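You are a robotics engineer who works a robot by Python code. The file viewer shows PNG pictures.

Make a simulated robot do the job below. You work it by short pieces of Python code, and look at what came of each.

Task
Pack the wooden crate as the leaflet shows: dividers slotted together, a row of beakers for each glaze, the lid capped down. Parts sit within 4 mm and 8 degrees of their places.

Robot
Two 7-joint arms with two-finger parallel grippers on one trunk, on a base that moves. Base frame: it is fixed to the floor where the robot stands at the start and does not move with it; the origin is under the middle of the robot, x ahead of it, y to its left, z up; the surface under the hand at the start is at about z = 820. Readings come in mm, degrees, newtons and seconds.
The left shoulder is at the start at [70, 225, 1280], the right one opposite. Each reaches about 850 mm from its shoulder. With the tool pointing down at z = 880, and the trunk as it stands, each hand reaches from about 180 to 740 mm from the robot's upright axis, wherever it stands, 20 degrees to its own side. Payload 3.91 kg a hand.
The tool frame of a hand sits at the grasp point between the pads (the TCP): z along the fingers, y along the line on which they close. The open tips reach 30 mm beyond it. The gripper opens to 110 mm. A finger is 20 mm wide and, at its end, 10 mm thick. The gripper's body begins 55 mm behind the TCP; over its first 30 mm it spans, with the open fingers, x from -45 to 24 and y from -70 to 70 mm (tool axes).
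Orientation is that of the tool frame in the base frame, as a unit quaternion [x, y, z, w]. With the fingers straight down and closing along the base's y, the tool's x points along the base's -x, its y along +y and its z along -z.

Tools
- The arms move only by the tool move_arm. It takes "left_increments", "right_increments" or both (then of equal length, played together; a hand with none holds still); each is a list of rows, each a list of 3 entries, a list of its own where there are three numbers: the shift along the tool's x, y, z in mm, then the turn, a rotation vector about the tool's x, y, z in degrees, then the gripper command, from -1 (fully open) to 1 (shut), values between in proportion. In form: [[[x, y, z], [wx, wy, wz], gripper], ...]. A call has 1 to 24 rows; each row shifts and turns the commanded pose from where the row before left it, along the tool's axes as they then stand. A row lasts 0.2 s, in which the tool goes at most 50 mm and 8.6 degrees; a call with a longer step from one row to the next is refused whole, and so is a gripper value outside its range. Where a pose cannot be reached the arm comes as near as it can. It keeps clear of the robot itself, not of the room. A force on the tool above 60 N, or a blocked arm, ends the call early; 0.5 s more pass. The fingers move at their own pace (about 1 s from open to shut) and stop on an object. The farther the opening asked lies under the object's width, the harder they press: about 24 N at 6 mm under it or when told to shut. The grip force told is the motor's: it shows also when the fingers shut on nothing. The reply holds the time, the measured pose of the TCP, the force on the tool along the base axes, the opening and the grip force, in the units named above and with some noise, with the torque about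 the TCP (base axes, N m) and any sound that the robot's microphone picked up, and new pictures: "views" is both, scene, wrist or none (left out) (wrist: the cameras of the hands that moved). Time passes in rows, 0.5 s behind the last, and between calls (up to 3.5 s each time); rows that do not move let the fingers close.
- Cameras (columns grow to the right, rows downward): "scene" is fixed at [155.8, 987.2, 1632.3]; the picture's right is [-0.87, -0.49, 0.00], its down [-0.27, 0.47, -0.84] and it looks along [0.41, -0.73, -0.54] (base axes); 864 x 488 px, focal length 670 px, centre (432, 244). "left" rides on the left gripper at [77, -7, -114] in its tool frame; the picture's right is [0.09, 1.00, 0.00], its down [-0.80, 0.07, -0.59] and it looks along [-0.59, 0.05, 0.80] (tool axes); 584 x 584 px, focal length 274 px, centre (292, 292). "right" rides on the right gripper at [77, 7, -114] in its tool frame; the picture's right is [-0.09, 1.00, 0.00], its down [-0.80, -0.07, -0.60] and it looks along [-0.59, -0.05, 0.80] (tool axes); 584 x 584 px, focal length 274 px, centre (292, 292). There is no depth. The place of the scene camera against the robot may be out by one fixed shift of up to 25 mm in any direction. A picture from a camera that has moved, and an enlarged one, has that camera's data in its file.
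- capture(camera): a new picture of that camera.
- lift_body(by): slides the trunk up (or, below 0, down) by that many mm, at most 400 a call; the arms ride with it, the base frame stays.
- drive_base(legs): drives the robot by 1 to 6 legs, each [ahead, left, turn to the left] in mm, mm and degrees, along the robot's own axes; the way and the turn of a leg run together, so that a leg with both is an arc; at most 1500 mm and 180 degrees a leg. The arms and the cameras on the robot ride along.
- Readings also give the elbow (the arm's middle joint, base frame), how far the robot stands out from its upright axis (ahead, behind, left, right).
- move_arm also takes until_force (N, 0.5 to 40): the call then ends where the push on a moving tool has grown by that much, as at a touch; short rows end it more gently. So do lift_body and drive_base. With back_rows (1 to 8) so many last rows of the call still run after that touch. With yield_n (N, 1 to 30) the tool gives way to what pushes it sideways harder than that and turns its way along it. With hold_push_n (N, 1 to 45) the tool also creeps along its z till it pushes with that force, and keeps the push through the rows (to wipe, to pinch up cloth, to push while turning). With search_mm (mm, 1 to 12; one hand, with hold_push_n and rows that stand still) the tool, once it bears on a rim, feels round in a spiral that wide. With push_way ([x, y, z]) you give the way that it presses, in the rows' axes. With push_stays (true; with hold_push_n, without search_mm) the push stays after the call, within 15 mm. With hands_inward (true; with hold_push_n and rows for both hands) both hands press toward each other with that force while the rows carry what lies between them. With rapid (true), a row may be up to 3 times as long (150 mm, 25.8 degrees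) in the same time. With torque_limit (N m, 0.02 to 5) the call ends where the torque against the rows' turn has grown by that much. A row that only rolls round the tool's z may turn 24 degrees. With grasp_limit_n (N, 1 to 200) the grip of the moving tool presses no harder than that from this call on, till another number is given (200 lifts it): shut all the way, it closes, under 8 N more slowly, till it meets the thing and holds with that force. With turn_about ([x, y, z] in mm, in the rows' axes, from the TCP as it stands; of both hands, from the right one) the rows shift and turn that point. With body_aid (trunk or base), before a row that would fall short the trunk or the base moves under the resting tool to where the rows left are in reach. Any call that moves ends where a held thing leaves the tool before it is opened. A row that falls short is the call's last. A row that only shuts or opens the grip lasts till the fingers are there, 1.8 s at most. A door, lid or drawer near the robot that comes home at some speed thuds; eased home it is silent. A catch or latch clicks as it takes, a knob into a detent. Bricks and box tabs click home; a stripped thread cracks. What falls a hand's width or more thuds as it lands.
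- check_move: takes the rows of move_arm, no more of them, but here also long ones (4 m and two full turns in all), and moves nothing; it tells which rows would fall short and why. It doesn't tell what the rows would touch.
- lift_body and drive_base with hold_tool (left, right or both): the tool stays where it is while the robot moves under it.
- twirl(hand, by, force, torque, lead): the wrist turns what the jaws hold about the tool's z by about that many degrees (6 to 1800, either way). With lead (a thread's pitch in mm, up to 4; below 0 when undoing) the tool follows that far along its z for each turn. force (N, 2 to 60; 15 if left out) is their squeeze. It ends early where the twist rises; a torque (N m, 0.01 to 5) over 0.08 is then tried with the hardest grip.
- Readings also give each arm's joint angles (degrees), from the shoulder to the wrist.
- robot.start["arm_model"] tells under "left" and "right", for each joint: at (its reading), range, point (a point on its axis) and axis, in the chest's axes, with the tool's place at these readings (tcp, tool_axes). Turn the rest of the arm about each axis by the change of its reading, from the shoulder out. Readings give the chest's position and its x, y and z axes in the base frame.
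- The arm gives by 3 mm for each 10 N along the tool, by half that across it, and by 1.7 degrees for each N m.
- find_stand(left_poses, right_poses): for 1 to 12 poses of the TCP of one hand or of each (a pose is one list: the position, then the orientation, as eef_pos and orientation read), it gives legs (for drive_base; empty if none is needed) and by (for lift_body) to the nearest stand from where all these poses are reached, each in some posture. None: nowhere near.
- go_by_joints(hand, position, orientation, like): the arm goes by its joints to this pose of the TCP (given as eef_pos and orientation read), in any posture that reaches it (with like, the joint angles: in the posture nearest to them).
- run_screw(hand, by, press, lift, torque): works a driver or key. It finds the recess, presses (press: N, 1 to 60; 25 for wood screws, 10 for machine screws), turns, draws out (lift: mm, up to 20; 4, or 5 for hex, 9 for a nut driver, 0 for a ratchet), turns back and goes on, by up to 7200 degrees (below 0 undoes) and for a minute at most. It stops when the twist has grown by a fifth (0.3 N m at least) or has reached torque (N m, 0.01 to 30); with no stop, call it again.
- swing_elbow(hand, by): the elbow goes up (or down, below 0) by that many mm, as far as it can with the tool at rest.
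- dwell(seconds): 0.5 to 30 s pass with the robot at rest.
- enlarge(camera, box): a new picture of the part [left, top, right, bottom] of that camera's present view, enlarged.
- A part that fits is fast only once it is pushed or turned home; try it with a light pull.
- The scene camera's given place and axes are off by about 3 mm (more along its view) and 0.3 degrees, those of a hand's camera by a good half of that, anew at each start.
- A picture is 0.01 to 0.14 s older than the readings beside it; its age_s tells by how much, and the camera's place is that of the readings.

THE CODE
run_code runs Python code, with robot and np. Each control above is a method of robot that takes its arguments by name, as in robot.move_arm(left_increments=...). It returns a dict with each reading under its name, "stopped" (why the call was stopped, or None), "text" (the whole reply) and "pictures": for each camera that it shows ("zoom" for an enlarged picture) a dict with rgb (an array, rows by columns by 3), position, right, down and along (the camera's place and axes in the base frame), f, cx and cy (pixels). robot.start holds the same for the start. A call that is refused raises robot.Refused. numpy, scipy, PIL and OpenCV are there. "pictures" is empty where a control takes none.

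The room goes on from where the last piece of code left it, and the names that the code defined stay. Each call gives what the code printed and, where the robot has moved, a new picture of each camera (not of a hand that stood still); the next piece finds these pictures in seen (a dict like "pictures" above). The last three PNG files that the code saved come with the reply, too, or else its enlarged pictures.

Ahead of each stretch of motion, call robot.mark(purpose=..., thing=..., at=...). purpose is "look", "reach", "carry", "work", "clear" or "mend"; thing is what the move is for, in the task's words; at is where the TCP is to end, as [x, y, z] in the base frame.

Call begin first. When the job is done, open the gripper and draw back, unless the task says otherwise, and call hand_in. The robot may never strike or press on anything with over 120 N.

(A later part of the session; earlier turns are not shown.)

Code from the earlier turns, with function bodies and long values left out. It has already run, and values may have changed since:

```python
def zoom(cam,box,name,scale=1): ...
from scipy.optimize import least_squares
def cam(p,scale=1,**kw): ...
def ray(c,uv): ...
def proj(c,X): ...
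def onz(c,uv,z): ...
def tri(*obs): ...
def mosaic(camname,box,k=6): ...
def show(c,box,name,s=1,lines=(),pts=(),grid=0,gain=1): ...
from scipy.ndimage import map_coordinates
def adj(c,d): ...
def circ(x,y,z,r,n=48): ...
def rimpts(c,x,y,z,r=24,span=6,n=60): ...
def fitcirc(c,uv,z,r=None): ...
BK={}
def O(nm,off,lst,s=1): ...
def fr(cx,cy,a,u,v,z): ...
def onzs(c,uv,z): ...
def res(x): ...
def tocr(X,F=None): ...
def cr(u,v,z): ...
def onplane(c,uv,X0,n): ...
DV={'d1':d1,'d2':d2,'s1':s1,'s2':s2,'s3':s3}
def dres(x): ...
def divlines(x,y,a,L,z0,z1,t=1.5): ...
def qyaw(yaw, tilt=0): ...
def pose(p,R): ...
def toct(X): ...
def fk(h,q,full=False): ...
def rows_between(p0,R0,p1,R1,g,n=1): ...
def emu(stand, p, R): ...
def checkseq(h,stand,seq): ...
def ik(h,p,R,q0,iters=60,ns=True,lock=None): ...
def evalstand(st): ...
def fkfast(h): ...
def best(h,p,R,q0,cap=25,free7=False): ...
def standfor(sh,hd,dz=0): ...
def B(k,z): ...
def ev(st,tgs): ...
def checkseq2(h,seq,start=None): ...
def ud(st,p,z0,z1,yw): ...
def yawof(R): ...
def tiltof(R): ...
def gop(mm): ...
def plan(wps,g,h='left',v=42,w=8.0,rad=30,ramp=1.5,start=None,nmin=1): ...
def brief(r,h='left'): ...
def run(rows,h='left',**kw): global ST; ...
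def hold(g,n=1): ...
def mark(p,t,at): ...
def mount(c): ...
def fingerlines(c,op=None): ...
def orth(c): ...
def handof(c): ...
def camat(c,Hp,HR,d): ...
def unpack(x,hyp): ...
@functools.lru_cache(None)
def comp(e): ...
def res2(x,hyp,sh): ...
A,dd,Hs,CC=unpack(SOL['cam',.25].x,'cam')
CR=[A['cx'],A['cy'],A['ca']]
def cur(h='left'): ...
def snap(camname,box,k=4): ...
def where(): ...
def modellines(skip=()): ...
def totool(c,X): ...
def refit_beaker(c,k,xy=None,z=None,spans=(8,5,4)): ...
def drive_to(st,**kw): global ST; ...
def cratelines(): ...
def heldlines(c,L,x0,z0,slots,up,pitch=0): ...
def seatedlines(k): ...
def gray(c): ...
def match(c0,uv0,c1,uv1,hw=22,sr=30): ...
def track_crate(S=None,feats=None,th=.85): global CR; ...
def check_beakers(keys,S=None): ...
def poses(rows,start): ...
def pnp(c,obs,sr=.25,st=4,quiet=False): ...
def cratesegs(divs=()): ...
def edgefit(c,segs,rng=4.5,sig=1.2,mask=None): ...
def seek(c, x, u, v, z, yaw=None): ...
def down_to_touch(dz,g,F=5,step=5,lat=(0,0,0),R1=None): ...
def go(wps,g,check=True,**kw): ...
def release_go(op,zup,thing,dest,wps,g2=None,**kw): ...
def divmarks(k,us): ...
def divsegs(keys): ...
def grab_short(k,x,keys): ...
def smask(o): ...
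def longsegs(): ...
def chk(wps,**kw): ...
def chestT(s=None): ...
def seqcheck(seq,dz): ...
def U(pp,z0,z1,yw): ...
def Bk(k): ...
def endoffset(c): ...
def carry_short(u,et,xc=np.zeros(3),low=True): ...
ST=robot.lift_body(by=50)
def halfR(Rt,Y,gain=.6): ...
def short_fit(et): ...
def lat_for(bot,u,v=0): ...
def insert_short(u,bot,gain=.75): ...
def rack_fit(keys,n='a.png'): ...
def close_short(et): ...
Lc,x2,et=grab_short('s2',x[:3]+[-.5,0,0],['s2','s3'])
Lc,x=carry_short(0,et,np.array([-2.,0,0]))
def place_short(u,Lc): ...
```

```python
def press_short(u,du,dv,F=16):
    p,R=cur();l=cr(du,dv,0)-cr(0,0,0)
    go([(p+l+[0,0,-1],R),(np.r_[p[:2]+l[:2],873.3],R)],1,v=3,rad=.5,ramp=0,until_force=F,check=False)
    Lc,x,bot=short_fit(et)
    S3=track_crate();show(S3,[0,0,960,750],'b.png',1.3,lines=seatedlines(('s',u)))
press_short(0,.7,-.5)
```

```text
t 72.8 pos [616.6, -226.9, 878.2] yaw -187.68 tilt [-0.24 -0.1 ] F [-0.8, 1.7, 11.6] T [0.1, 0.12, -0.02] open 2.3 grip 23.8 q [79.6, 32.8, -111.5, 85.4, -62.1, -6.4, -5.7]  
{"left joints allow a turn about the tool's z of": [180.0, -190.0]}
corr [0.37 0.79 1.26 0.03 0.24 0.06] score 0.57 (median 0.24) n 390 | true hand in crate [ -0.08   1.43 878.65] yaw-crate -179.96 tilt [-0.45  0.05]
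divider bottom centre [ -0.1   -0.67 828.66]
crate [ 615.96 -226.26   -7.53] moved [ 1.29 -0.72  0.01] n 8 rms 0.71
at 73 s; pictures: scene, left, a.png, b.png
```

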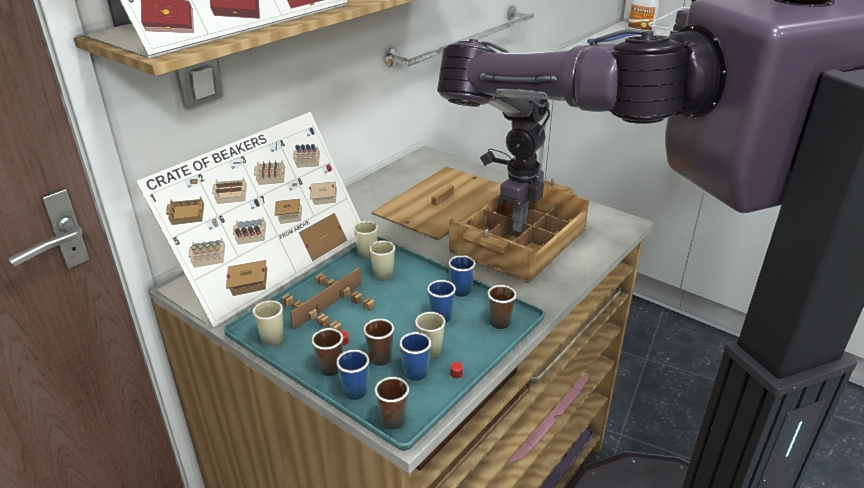

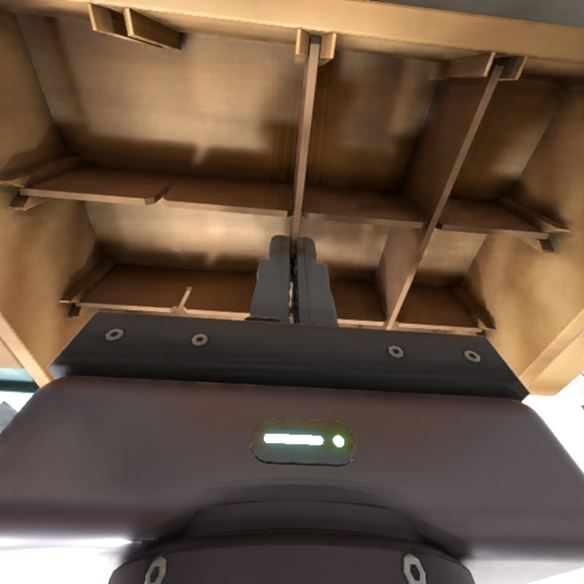

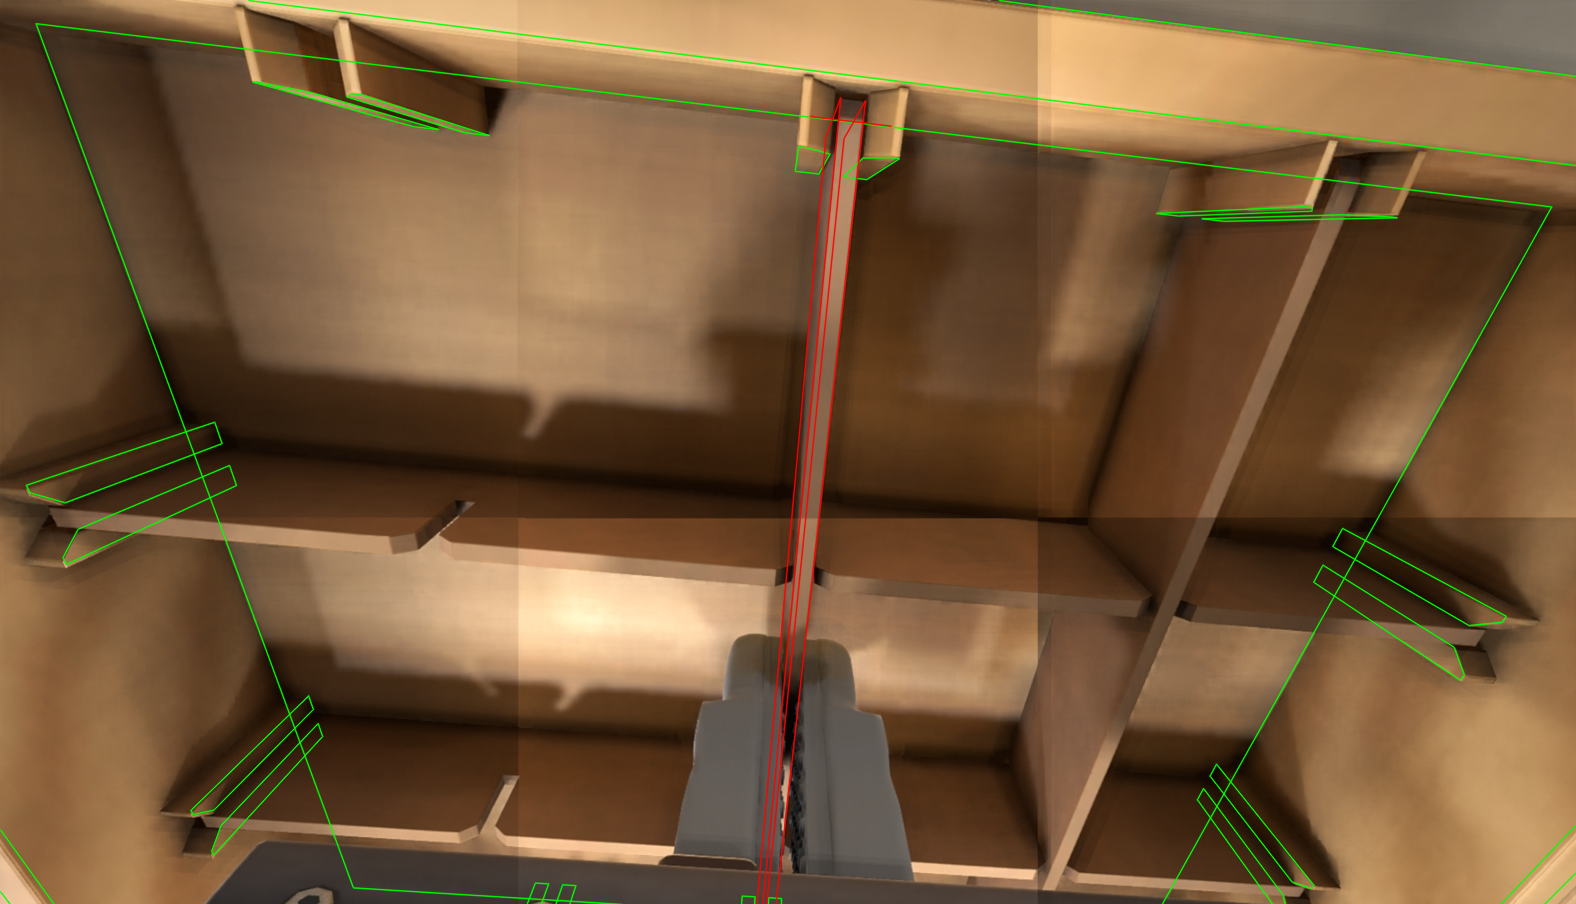

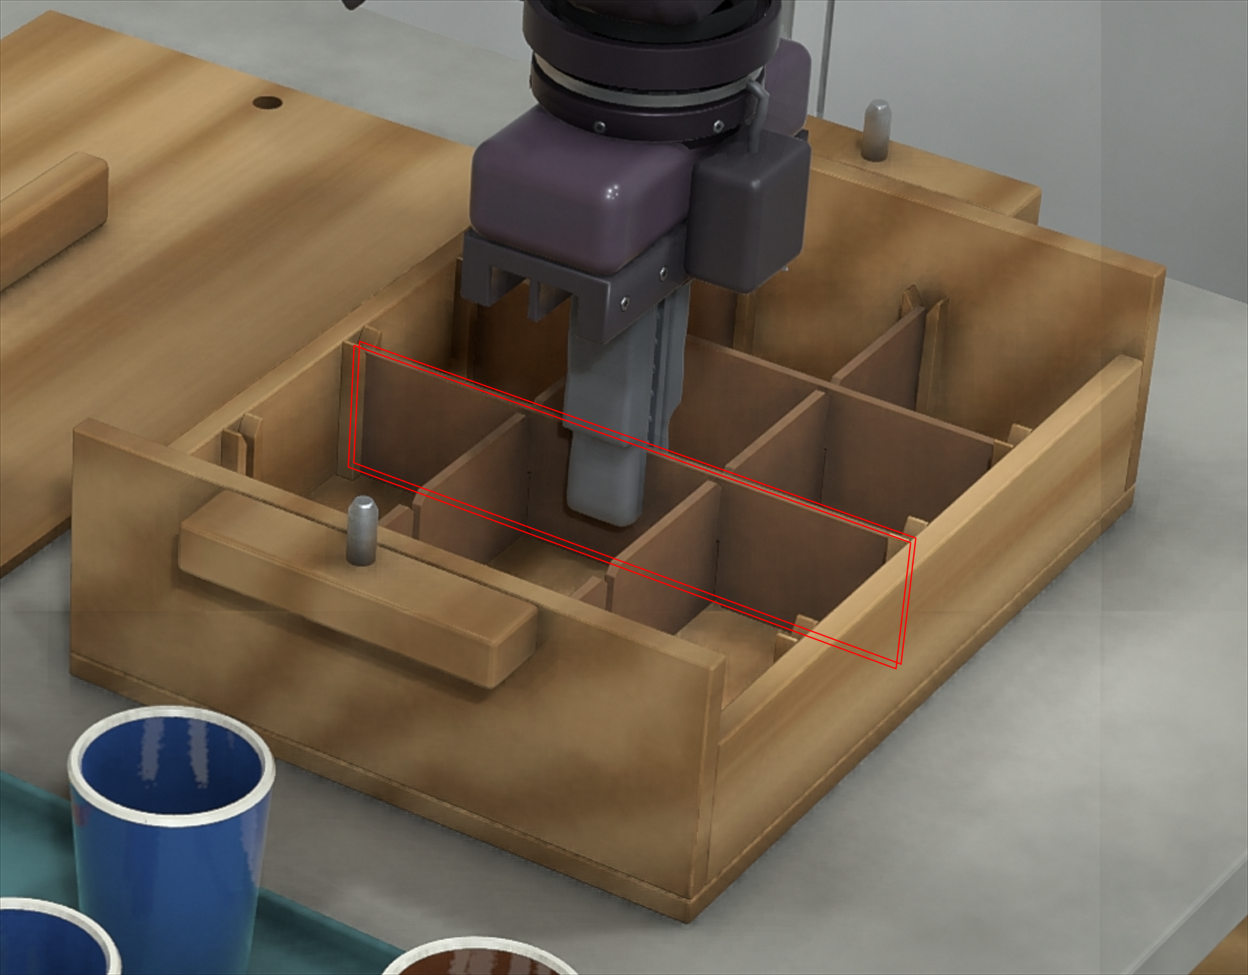

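```python
k='s3';X=np.array([A[k+'x'],A[k+'y']])
release_go(19,966,'cross divider',('cross divider',[*X,874]),[([X[0]-3.5,X[1],958],A[k+'a']-90),([X[0]-3.5,X[1],912],A[k+'a']-90)],rad=[35,25],v=40)
Lc,x=rack_fit(['s3']);print(Lc['tcp'],X)
```

```text
t 74.3 pos [618.0, -226.5, 878.7] yaw -187.57 tilt [-0.46  0.03] F [-0.2, -1.0, -0.3] T [0.01, 0.0, 0.03] open 19.4 grip 0.1 q [79.7, 32.9, -111.4, 85.6, -62.3, -6.4, -5.6]  
{"left joints allow a turn about the tool's z of": [180.0, -190.0]}
t 78.0 pos [840.4, 186.6, 907.9] yaw -99.33 tilt [ 0.07 -0.09] F [0.6, -1.4, 0.8] T [-0.01, -0.03, 0.03] open 19.4 grip 0.0 q [76.1, 76.4, -107.5, 60.6, -60.6, 11.7, 17.8]  
{"left joints allow a turn about the tool's z of": [200.0, -160.0]}
corr [ 1.59  1.38 -0.69 -0.    0.03  0.02] score 0.57 (median 0.16) n 100 | true hand in crate [439.32 170.1  905.34] yaw-crate -91.66 tilt [ 0.12 -0.04]
[842.17 186.98 905.34] [845.66 184.74]
at 78 s; pictures: scene, left, a.png
```

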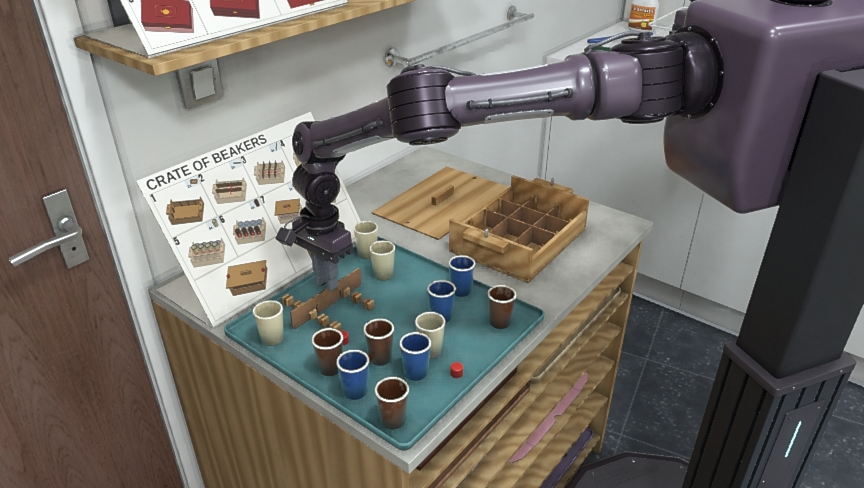

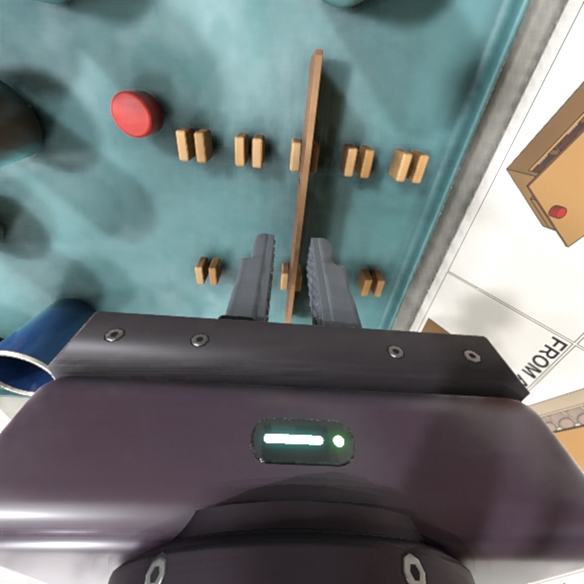

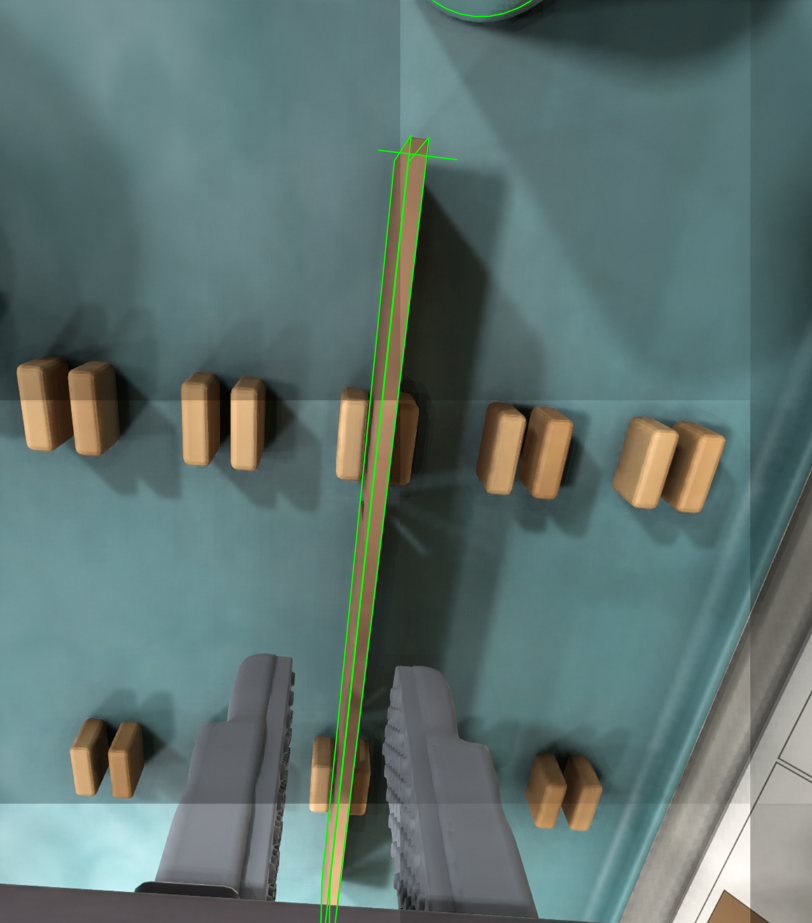

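```python
Lc,x2,et=grab_short('s3',x[:3],['s3'])
assert abs(et[1])<3 and abs(et[0])<3
close_short(et)
mark('carry','cross divider',cr(63,0,877))
Lc,x=carry_short(63,et,np.array([-1.,1,0]))
```

```text
t 79.6 pos [843.4, 182.5, 877.3] yaw -99.33 tilt [-0.09 -0.07] F [0.0, -0.3, -0.2] T [-0.02, -0.01, -0.01] open 19.4 grip 0.0 q [72.0, 71.3, -110.4, 55.1, -54.7, 15.5, 19.8]  
{"left joints allow a turn about the tool's z of": [200.0, -160.0]}
corr [ 1.95 -0.47  2.17  0.01  0.02  0.01] score 0.59 (median 0.14) n 92 | true hand in crate [435.66 173.9  877.16] yaw-crate -91.60 tilt [ 0.1  -0.07]
error in tool axes [ 1.9  -0.11  2.76]
t 80.6 pos [843.6, 182.6, 877.0] yaw -99.24 tilt [-0.1  -0.24] F [0.5, 0.4, 0.1] T [0.06, -0.02, 0.0] open 2.3 grip 24.0 q [72.1, 71.3, -110.4, 54.9, -54.9, 15.6, 19.6]  
{"left joints allow a turn about the tool's z of": [200.0, -160.0]}
t 85.0 pos [624.1, -160.5, 931.2] yaw -187.80 tilt [-0.21  0.36] F [0.7, -1.0, 0.3] T [0.0, -0.01, 0.01] open 2.3 grip 23.9 q [84.8, 48.0, -109.2, 101.8, -68.2, -8.0, -5.5]  
{"left joints allow a turn about the tool's z of": [180.0, -180.0]}
corr [ 1.03  1.43 -0.03 -0.01  0.17 -0.05] score 0.60 (median 0.30) n 643 | true hand in crate [ 65.09  -0.83 932.38] yaw-crate -180.09 tilt [-0.18  0.11]
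at 85 s; pictures: scene, left, a.png
```

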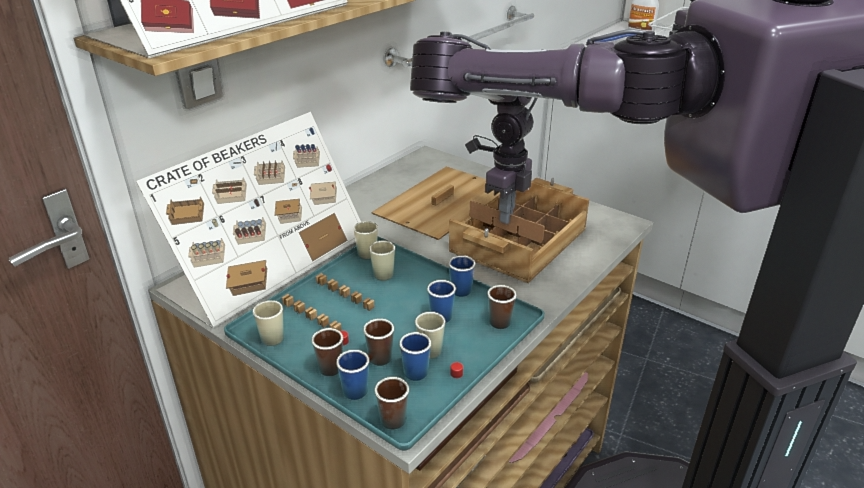

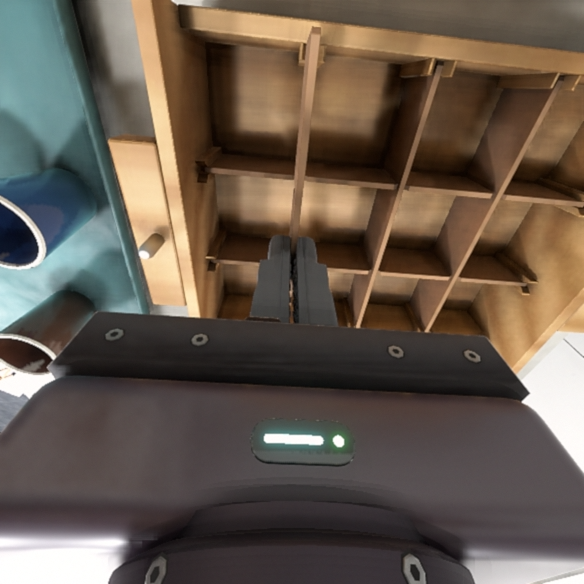

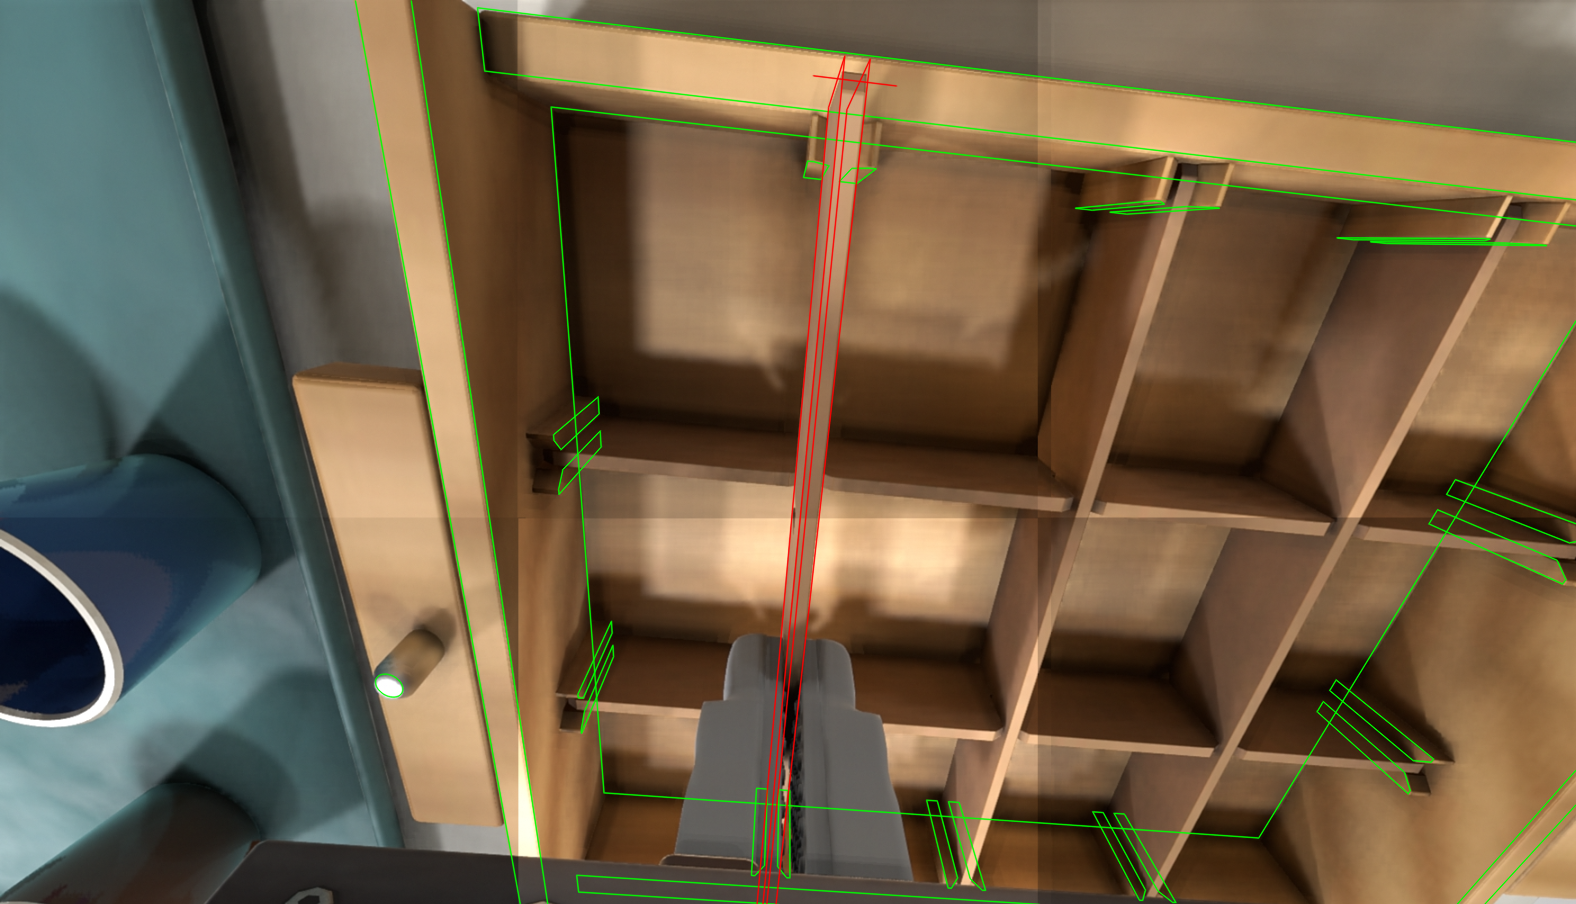

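```python
et[0]=0.85
def place_short(u,Lc,dzb=0):
    bot=tocr(Lc['tcp']+Lc['Rt'].apply([et[0],0,50]));p,R=cur()
    go([(p+lat_for(bot,u,-.5)*.8+[0,0,876.5+dzb-bot[2]],halfR(Lc['Rt'],CR[2]-180))],1,v=4,ramp=0,until_force=3)
    Lc,x,bot=short_fit(et)
    assert abs(bot[0]-u)<3.2 and abs(bot[1]+.5)<3.0 and not ST['stopped']
    p,R=cur();l=lat_for(bot,u,-.5)*.75
    go([(p+l+[0,0,-2.5],R),(p+l+[0,0,827.5+dzb-3.5-bot[2]],R)],1,v=4.5,rad=1,ramp=0,until_force=14,check=False)
    Lc,x,bot=short_fit(et)
    S3=track_crate();show(S3,[0,0,960,750],'b.png',1.3,lines=seatedlines(('s',u)))
place_short(63,Lc,2.3)
```

```text
t 85.7 pos [621.9, -164.9, 929.3] yaw -187.80 tilt [-0.21  0.36] F [0.1, 0.0, 0.4] T [0.01, 0.0, 0.01] open 2.3 grip 24.2 q [84.3, 47.2, -109.2, 101.0, -67.8, -8.2, -5.4]  
{"left joints allow a turn about the tool's z of": [180.0, -180.0]}
corr [ 0.33  0.22  1.12 -0.03 -0.04 -0.  ] score 0.59 (median 0.29) n 619 | true hand in crate [ 61.44  -1.4  928.14] yaw-crate -180.07 tilt [-0.04  0.21]
divider bottom centre [ 61.62  -0.61 878.14]
t 88.6 pos [623.2, -164.2, 881.5] yaw -187.80 tilt [-0.21  0.36] F [0.9, 2.1, 7.4] T [0.04, 0.07, 0.03] open 2.3 grip 23.9 q [79.6, 44.0, -112.3, 94.9, -61.2, -9.9, -8.5]  
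{"left joints allow a turn about the tool's z of": [180.0, -190.0]}
corr [ 1.07  0.53 -0.58 -0.14  0.12  0.06] score 0.60 (median 0.25) n 372 | true hand in crate [ 62.29  -1.14 879.19] yaw-crate -180.09 tilt [-0.23  0.14]
divider bottom centre [ 62.38  -0.51 829.19]
crate [ 616.15 -226.31   -7.55] moved [ 1.48 -0.77 -0.01] n 7 rms 0.43
at 89 s; pictures: scene, left, a.png, b.png
```

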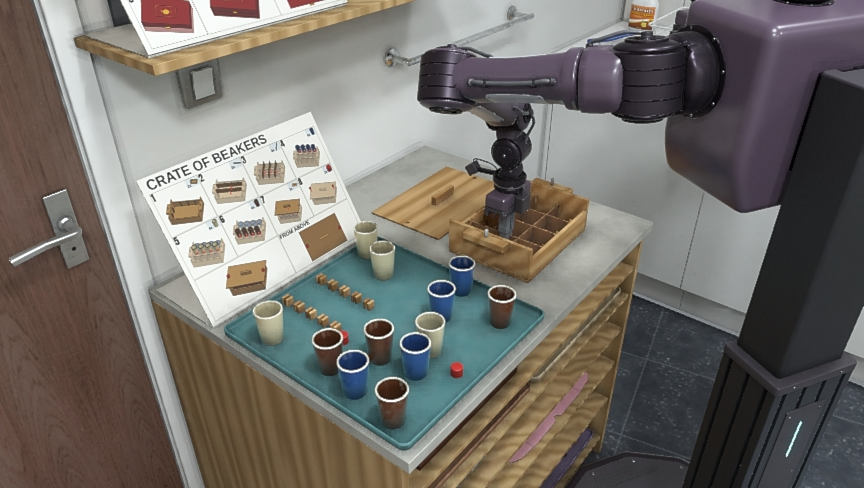

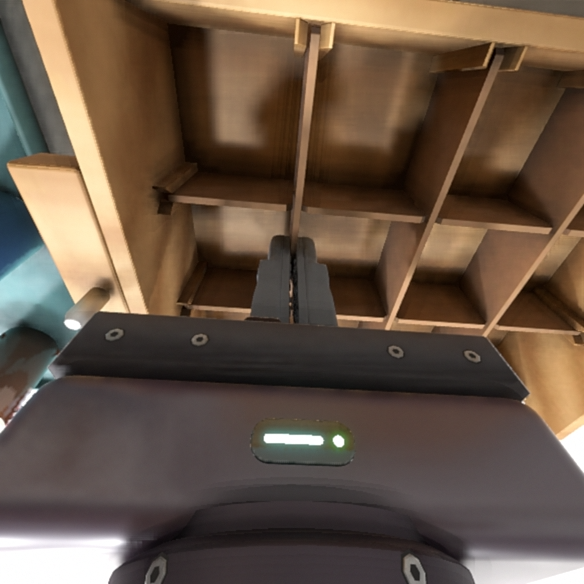

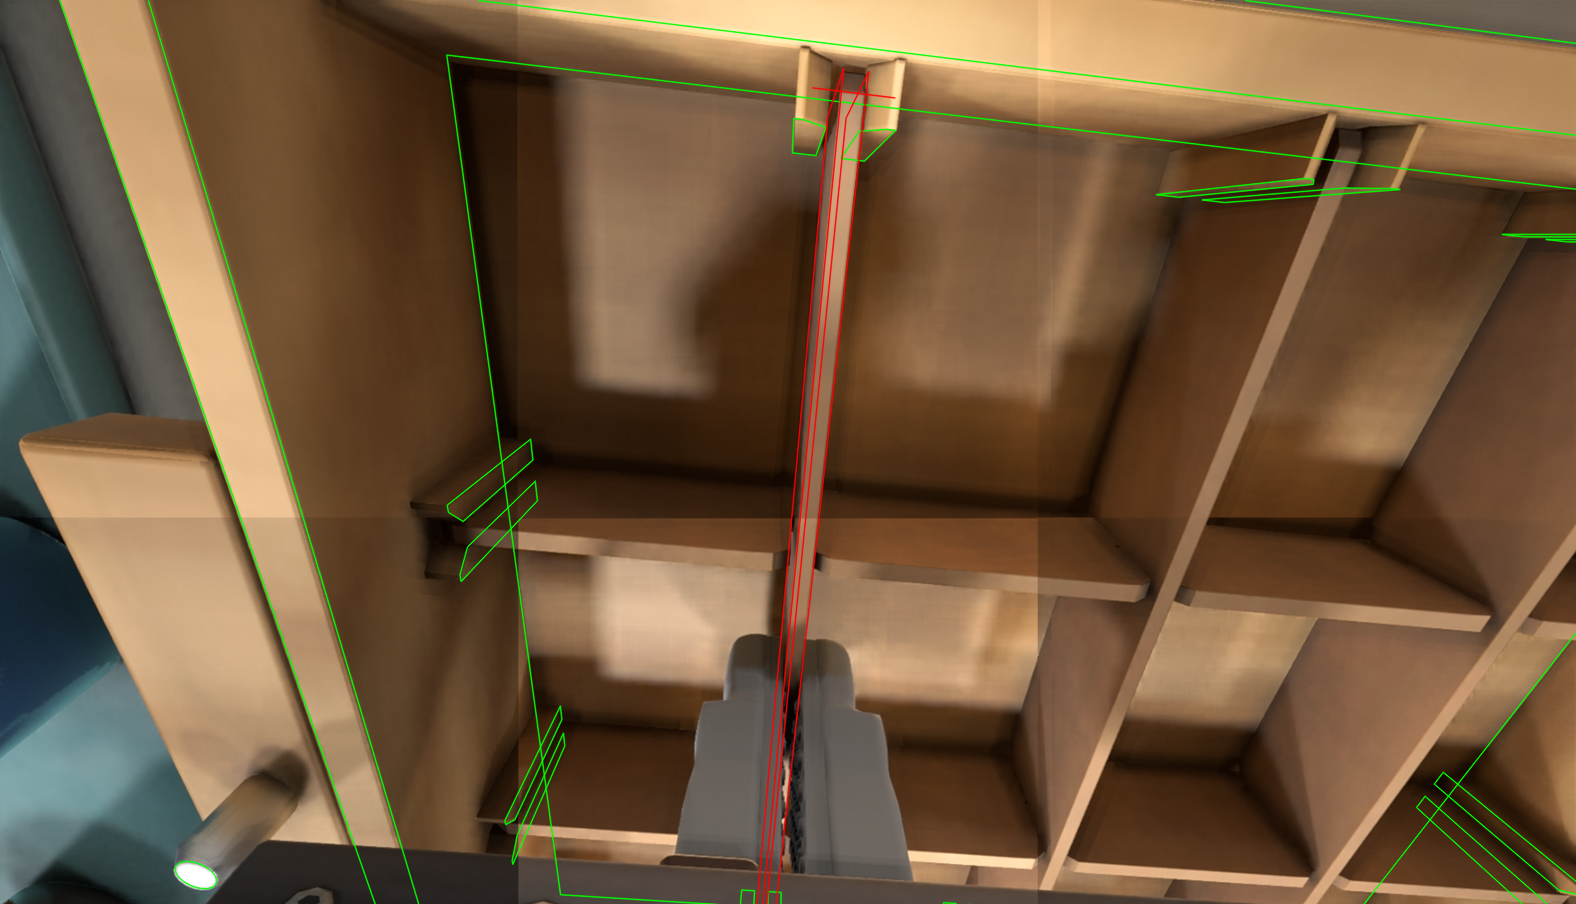

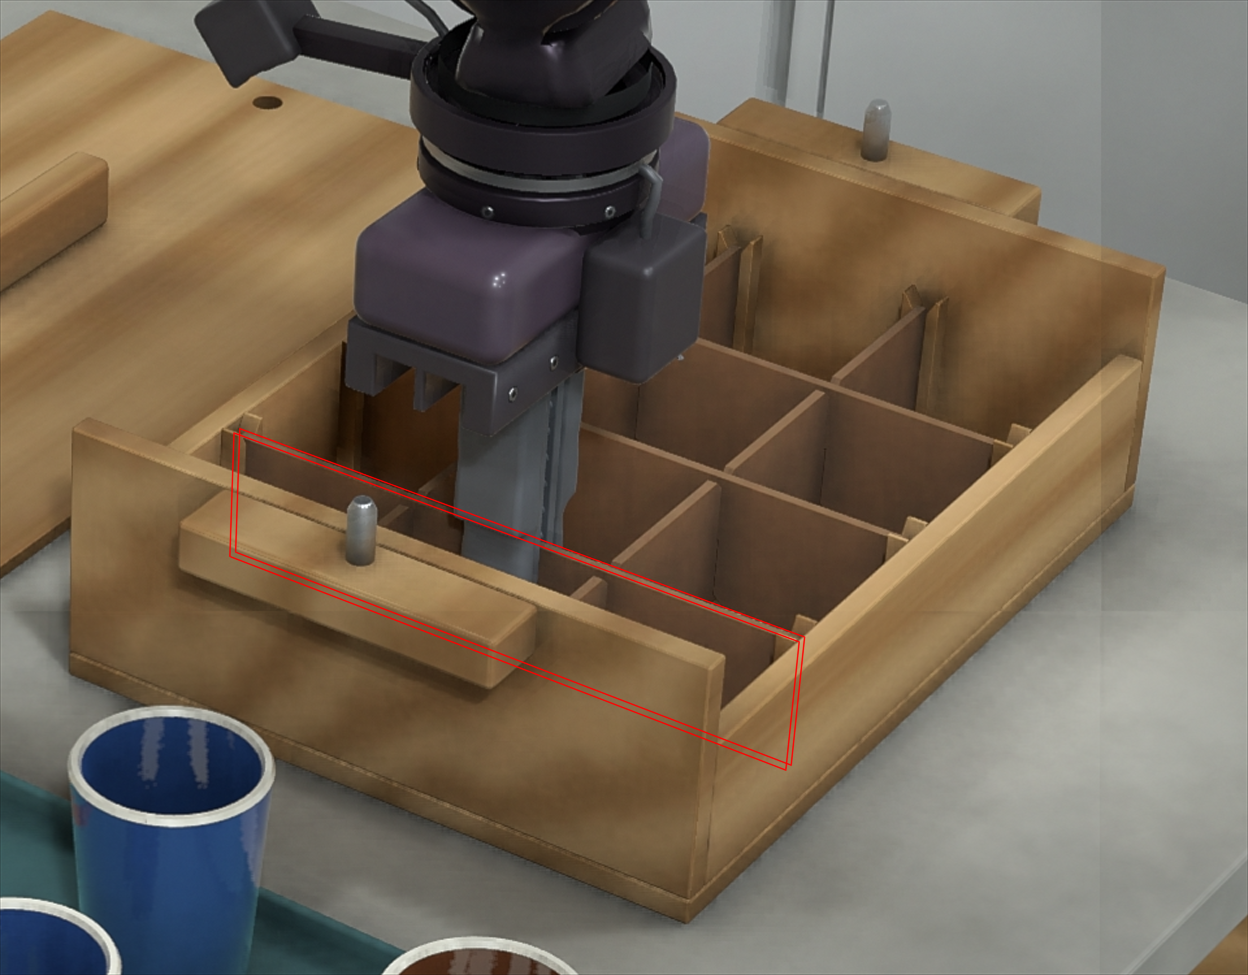

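```python
def fing_clear(c,yaw,op,others,sx=0):
    # c: beaker centre, sx: beaker's tool-x offset; returns least gap finger-to-rim
    R=qyaw(yaw);m=99
    for o in others:
        d=R.inv().apply(np.r_[np.array(o)-c,0]);dx=max(abs(d[0]+sx)-10,0);ay=abs(d[1]);dy=max(op/2-ay,ay-(op/2+10.5),0)
        m=min(m,np.hypot(dx,dy)-26.2)
    return m
def cell_clear(cell,psi,sx,placed,op=57):
    m=fing_clear(cr(*cell,0)[:2],CR[2]+psi,op,[cr(*q,0)[:2] for q in placed],sx)
    R=qyaw(CR[2]+psi)
    for x_ in(-10,10):
        for y_ in(-1,1):
            m=min(m,A['Li']-abs(tocr(cr(*cell,0)+R.apply([x_-sx,y_*(op/2+10.5),0]))[0]))
    return m
S=check_beakers(BK)
order=[('bA',(-94.5,63)),('bB',(-31.5,63)),('bC',(31.5,63)),('bD',(94.5,63)),('cD',(-94.5,0)),('cB',(94.5,0)),('cA',(-31.5,0)),('cC',(31.5,0)),('rB',(-94.5,-63)),('rC',(94.5,-63)),('rD',(31.5,-63)),('rA',(-31.5,-63))]
PLAN={};placed=[];left=list(BK)
for k,cell in order:
    bestp=max(((min(cell_clear(cell,psi,sx,placed),9)-.02*abs(psi+90)-.3*abs(sx),psi,sx) for psi in range(-150,-39,1) for sx in(-4,-3,-2,0,2,3,4)))
    _,psi,sx=bestp;left.remove(k)
    oth=[Bk(q) for q in left]
    _,yw=max((min(fing_clear(np.array(Bk(k)),y,66,oth,sx),8)-.03*abs(y-(CR[2]+psi)),y) for y in np.arange(-190,-30,1.))
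    PLAN[k]=dict(cell=cell,psi=psi,sx=sx,yaw=yw)
    print(k,cell,'psi',psi,'sx',sx,'gap %.1f'%cell_clear(cell,psi,sx,placed),'| pick yaw',yw,'gap %.1f'%fing_clear(np.array(Bk(k)),yw,66,oth,sx));placed.append(cell)
show(S,[0,0,1160,900],'a.png',1,lines=modellines(DV))
```

```text
cA:LOST cB:LOST cC:-0.6,+0.2(58) cD:-0.6,-0.1(57) bA:-0.7,+0.2(21) bB:-0.6,+0.1(60) bC:-0.6,-0.0(60) bD:-0.7,+0.0(60) rA:-0.6,+0.1(54) rB:-0.6,-0.0(60) rC:-0.7,+0.1(60) rD:-0.6,+0.1(60)
bA (-94.5, 63) psi -90 sx 0 gap 20.2 | pick yaw -98.0 gap 51.6
bB (-31.5, 63) psi -90 sx 0 gap 34.0 | pick yaw -98.0 gap 44.8
bC (31.5, 63) psi -90 sx 0 gap 34.0 | pick yaw -122.0 gap 8.2
bD (94.5, 63) psi -90 sx 0 gap 20.2 | pick yaw -77.0 gap 8.5
cD (-94.5, 0) psi -58 sx -4 gap 4.5 | pick yaw -66.0 gap 18.7
cB (94.5, 0) psi -122 sx 4 gap 4.5 | pick yaw -130.0 gap 19.4
cA (-31.5, 0) psi -135 sx 0 gap 8.8 | pick yaw -143.0 gap 99.0
cC (31.5, 0) psi -45 sx 0 gap 8.8 | pick yaw -53.0 gap 77.6
rB (-94.5, -63) psi -58 sx -4 gap 4.5 | pick yaw -66.0 gap 17.6
rC (94.5, -63) psi -122 sx 4 gap 4.5 | pick yaw -130.0 gap 93.7
rD (31.5, -63) psi -135 sx 0 gap 8.8 | pick yaw -143.0 gap 99.0
rA (-31.5, -63) psi -45 sx 0 gap 8.8 | pick yaw -53.0 gap 99.0
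at 89 s; pictures: a.png
```

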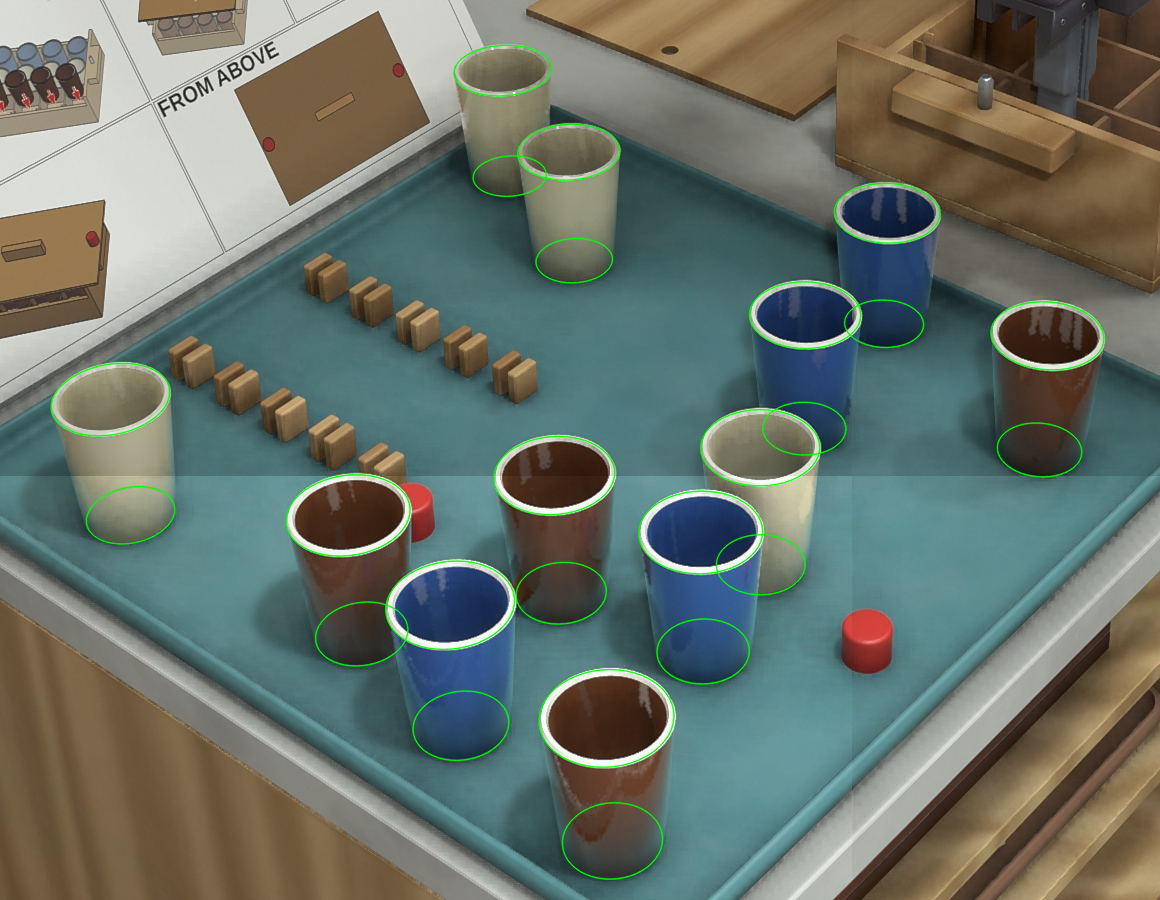

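```python
for k in BK: A[k+'x']-=.63
def rimpts(c,x,y,z,r=24,span=6,n=60):
    if 'w' not in c: c['w']=c['rgb'].min(2).astype(np.float32)
    H_,W=c['w'].shape;prof=[]
    rr=np.arange(r-span,r+span+.01,0.2)
    for a in np.linspace(0,2*np.pi,n,endpoint=False):
        X=np.stack([x+rr*np.cos(a),y+rr*np.sin(a),np.full(len(rr),z)],1);uv=proj(c,X)
        if uv.min()<2 or uv[:,0].max()>W-3 or uv[:,1].max()>H_-3: continue
        prof.append((uv,map_coordinates(c['w'],[uv[:,1]-.5,uv[:,0]-.5],order=1)))
    out=[]
    for uv,v in prof:
        if v.max()<135: continue
        bg=max(np.median(v[:5]),np.median(v[-5:]))
        if v.max()-bg<18: continue
        th=bg+0.4*(v.max()-bg);j=v.argmax();i0=j;i1=j
        while i0>0 and v[i0-1]>th: i0-=1
        while i1<len(v)-1 and v[i1+1]>th: i1+=1
        if i0==0 or i1==len(v)-1 or i1-i0>32 or i1-i0<8: continue
        out.append((uv[i0]+uv[i1])/2)
    return np.array(out)
def rim3(c,xy,z,sz=1.5,spans=(9,6,4.5)):
    X=np.r_[xy,z]
    for span in spans:
        pts=rimpts(c,*X,24.6,span)
        if len(pts)<10: return None,0
        def f(X):
            q=onzs(c,pts,X[2]);return np.r_[(np.hypot(q[:,0]-X[0],q[:,1]-X[1])-A['rr'])/1.0,(X[2]-z)/sz]
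        s=least_squares(f,X,loss='cauchy',f_scale=.4);X=s.x
    return X,int((np.abs(s.fun[:-1])<.5).sum())
NAME={'b':'blue beaker','c':'cream beaker','r':'brown beaker'}
def pick_pose(k):
    pl=PLAN[k];R=qyaw(pl['yaw']);return np.r_[Bk(k),0]-R.apply([pl['sx'],0,0]),R
def reach_beaker(k,op_rel,thing,zup=968):
    T,R1=pick_pose(k);p,R=cur()
    w=[([p[0],p[1],zup],R),([T[0],T[1],zup-3],R1),([T[0],T[1],937],R1)];kw=dict(rad=[22,18],v=40)
    t=robot.check_move(left_increments=plan(w,0,**kw))['text']
    if 'every row' not in t: raise RuntimeError(t)
    mark('clear',thing,[p[0],p[1],zup]);run(hold(gop(op_rel)))
    mark('reach',NAME[k[0]],[T[0],T[1],908])
    go(w,lambda s,q:gop(op_rel) if (s<.4 and q[2]<zup-12) else gop(66),check=False,**kw)
    return look_beaker(k)
def zbias():
    return ST['left_eef_pos'][2]-cur()[0][2]
def look_beaker(k):
    c=snap('left',[170,130,420,335],3);X,n=rim3(c,Bk(k),A['zr']-.5*zbias())
    print(k,'rim at',X,'n',n,'vs model',None if X is None else X-np.r_[Bk(k),A['zr']])
    show(c,[0,0,750,615],'a.png',1,lines=[circ(*X,24.6)] if X is not None else [])
    return X,n
k='bA';X,n=reach_beaker(k,19,'cross divider')
```

```text
t 89.7 pos [622.1, -165.8, 878.5] yaw -187.79 tilt [-0.2   0.47] F [-0.1, 0.6, -0.2] T [0.0, -0.01, -0.01] open 19.0 grip 0.1 q [79.5, 44.0, -112.3, 95.0, -61.2, -9.9, -8.5]  
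{"left joints allow a turn about the tool's z of": [180.0, -190.0]}
t 93.8 pos [638.3, 14.9, 935.0] yaw -97.87 tilt [-0.03 -0.48] F [0.2, -0.6, 0.0] T [-0.03, -0.01, 0.02] open 66.3 grip 0.0 q [77.5, 82.8, -104.8, 115.8, -65.3, -12.8, 61.7]  
{"left joints allow a turn about the tool's z of": [230.0, -110.0]}
bA rim at [639.42  14.57 893.35] n 46 vs model [-0.19  0.25  0.52]
at 94 s; pictures: scene, left, a.png
```

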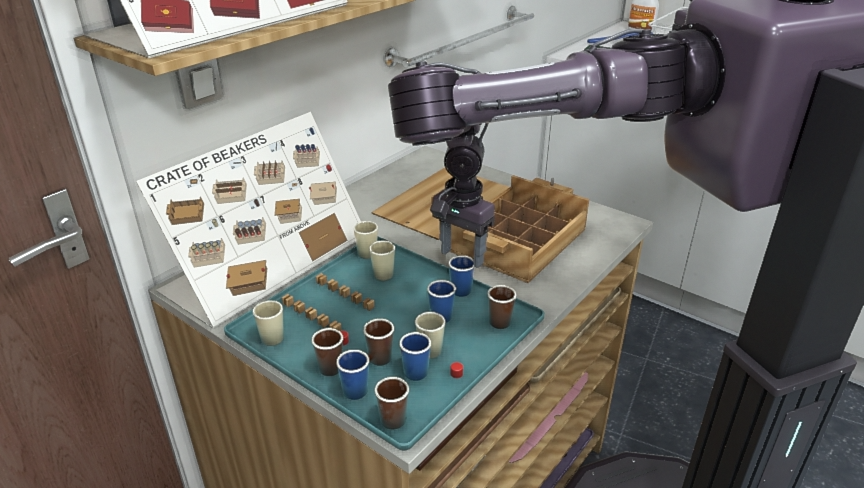

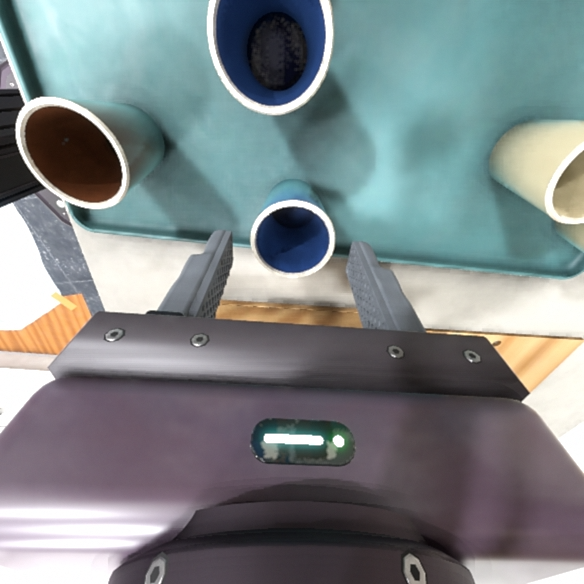

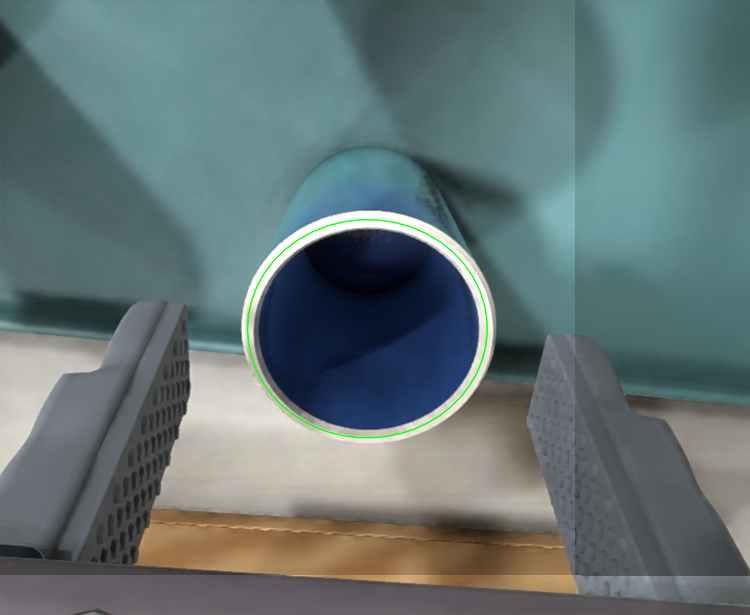

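```python
GB=gop(46.5)
def inhand(c=None,guess=(0,0,14.5)):
    c=c or snap('left',[190,170,400,335],4)
    X0=c['tcp']+c['Rt'].apply(guess);X,n=rim3(c,X0[:2],X0[2],sz=2,spans=(7,5,4.5))
    h=totool(c,X);print('in hand',h,'n',n);show(c,[0,0,840,660],'b.png',1,lines=[circ(*X,24.6)]);return h
def grasp_beaker(k,X):
    pl=PLAN[k];p,R=cur();R1=halfR(R,pl['yaw'])
    T=X+[0,0,14.5]-qyaw(pl['yaw']).apply([pl['sx'],0,0]);T[:2]=p[:2]+.85*(T[:2]-p[:2])
    go([(np.r_[T[:2],T[2]+17],R1),(T,R1)],gop(66),v=18,rad=6,check=False,tail=hold(GB))
    assert 47<ST['left_opening']<54,ST['left_opening']
    return inhand(guess=(pl['sx'],0,14.5))
h=grasp_beaker(k,X)
```

```text
t 96.0 pos [638.2, 13.6, 906.3] yaw -98.03 tilt [ 0.06 -0.25] F [-0.9, -0.5, -0.1] T [0.0, 0.02, -0.03] open 50.3 grip 14.2 q [74.3, 80.5, -105.6, 113.2, -61.6, -14.2, 60.7]  
{"left joints allow a turn about the tool's z of": [230.0, -110.0]}
in hand [ 0.6  -0.24 13.48] n 34
at 96 s; pictures: scene, left, b.png
```

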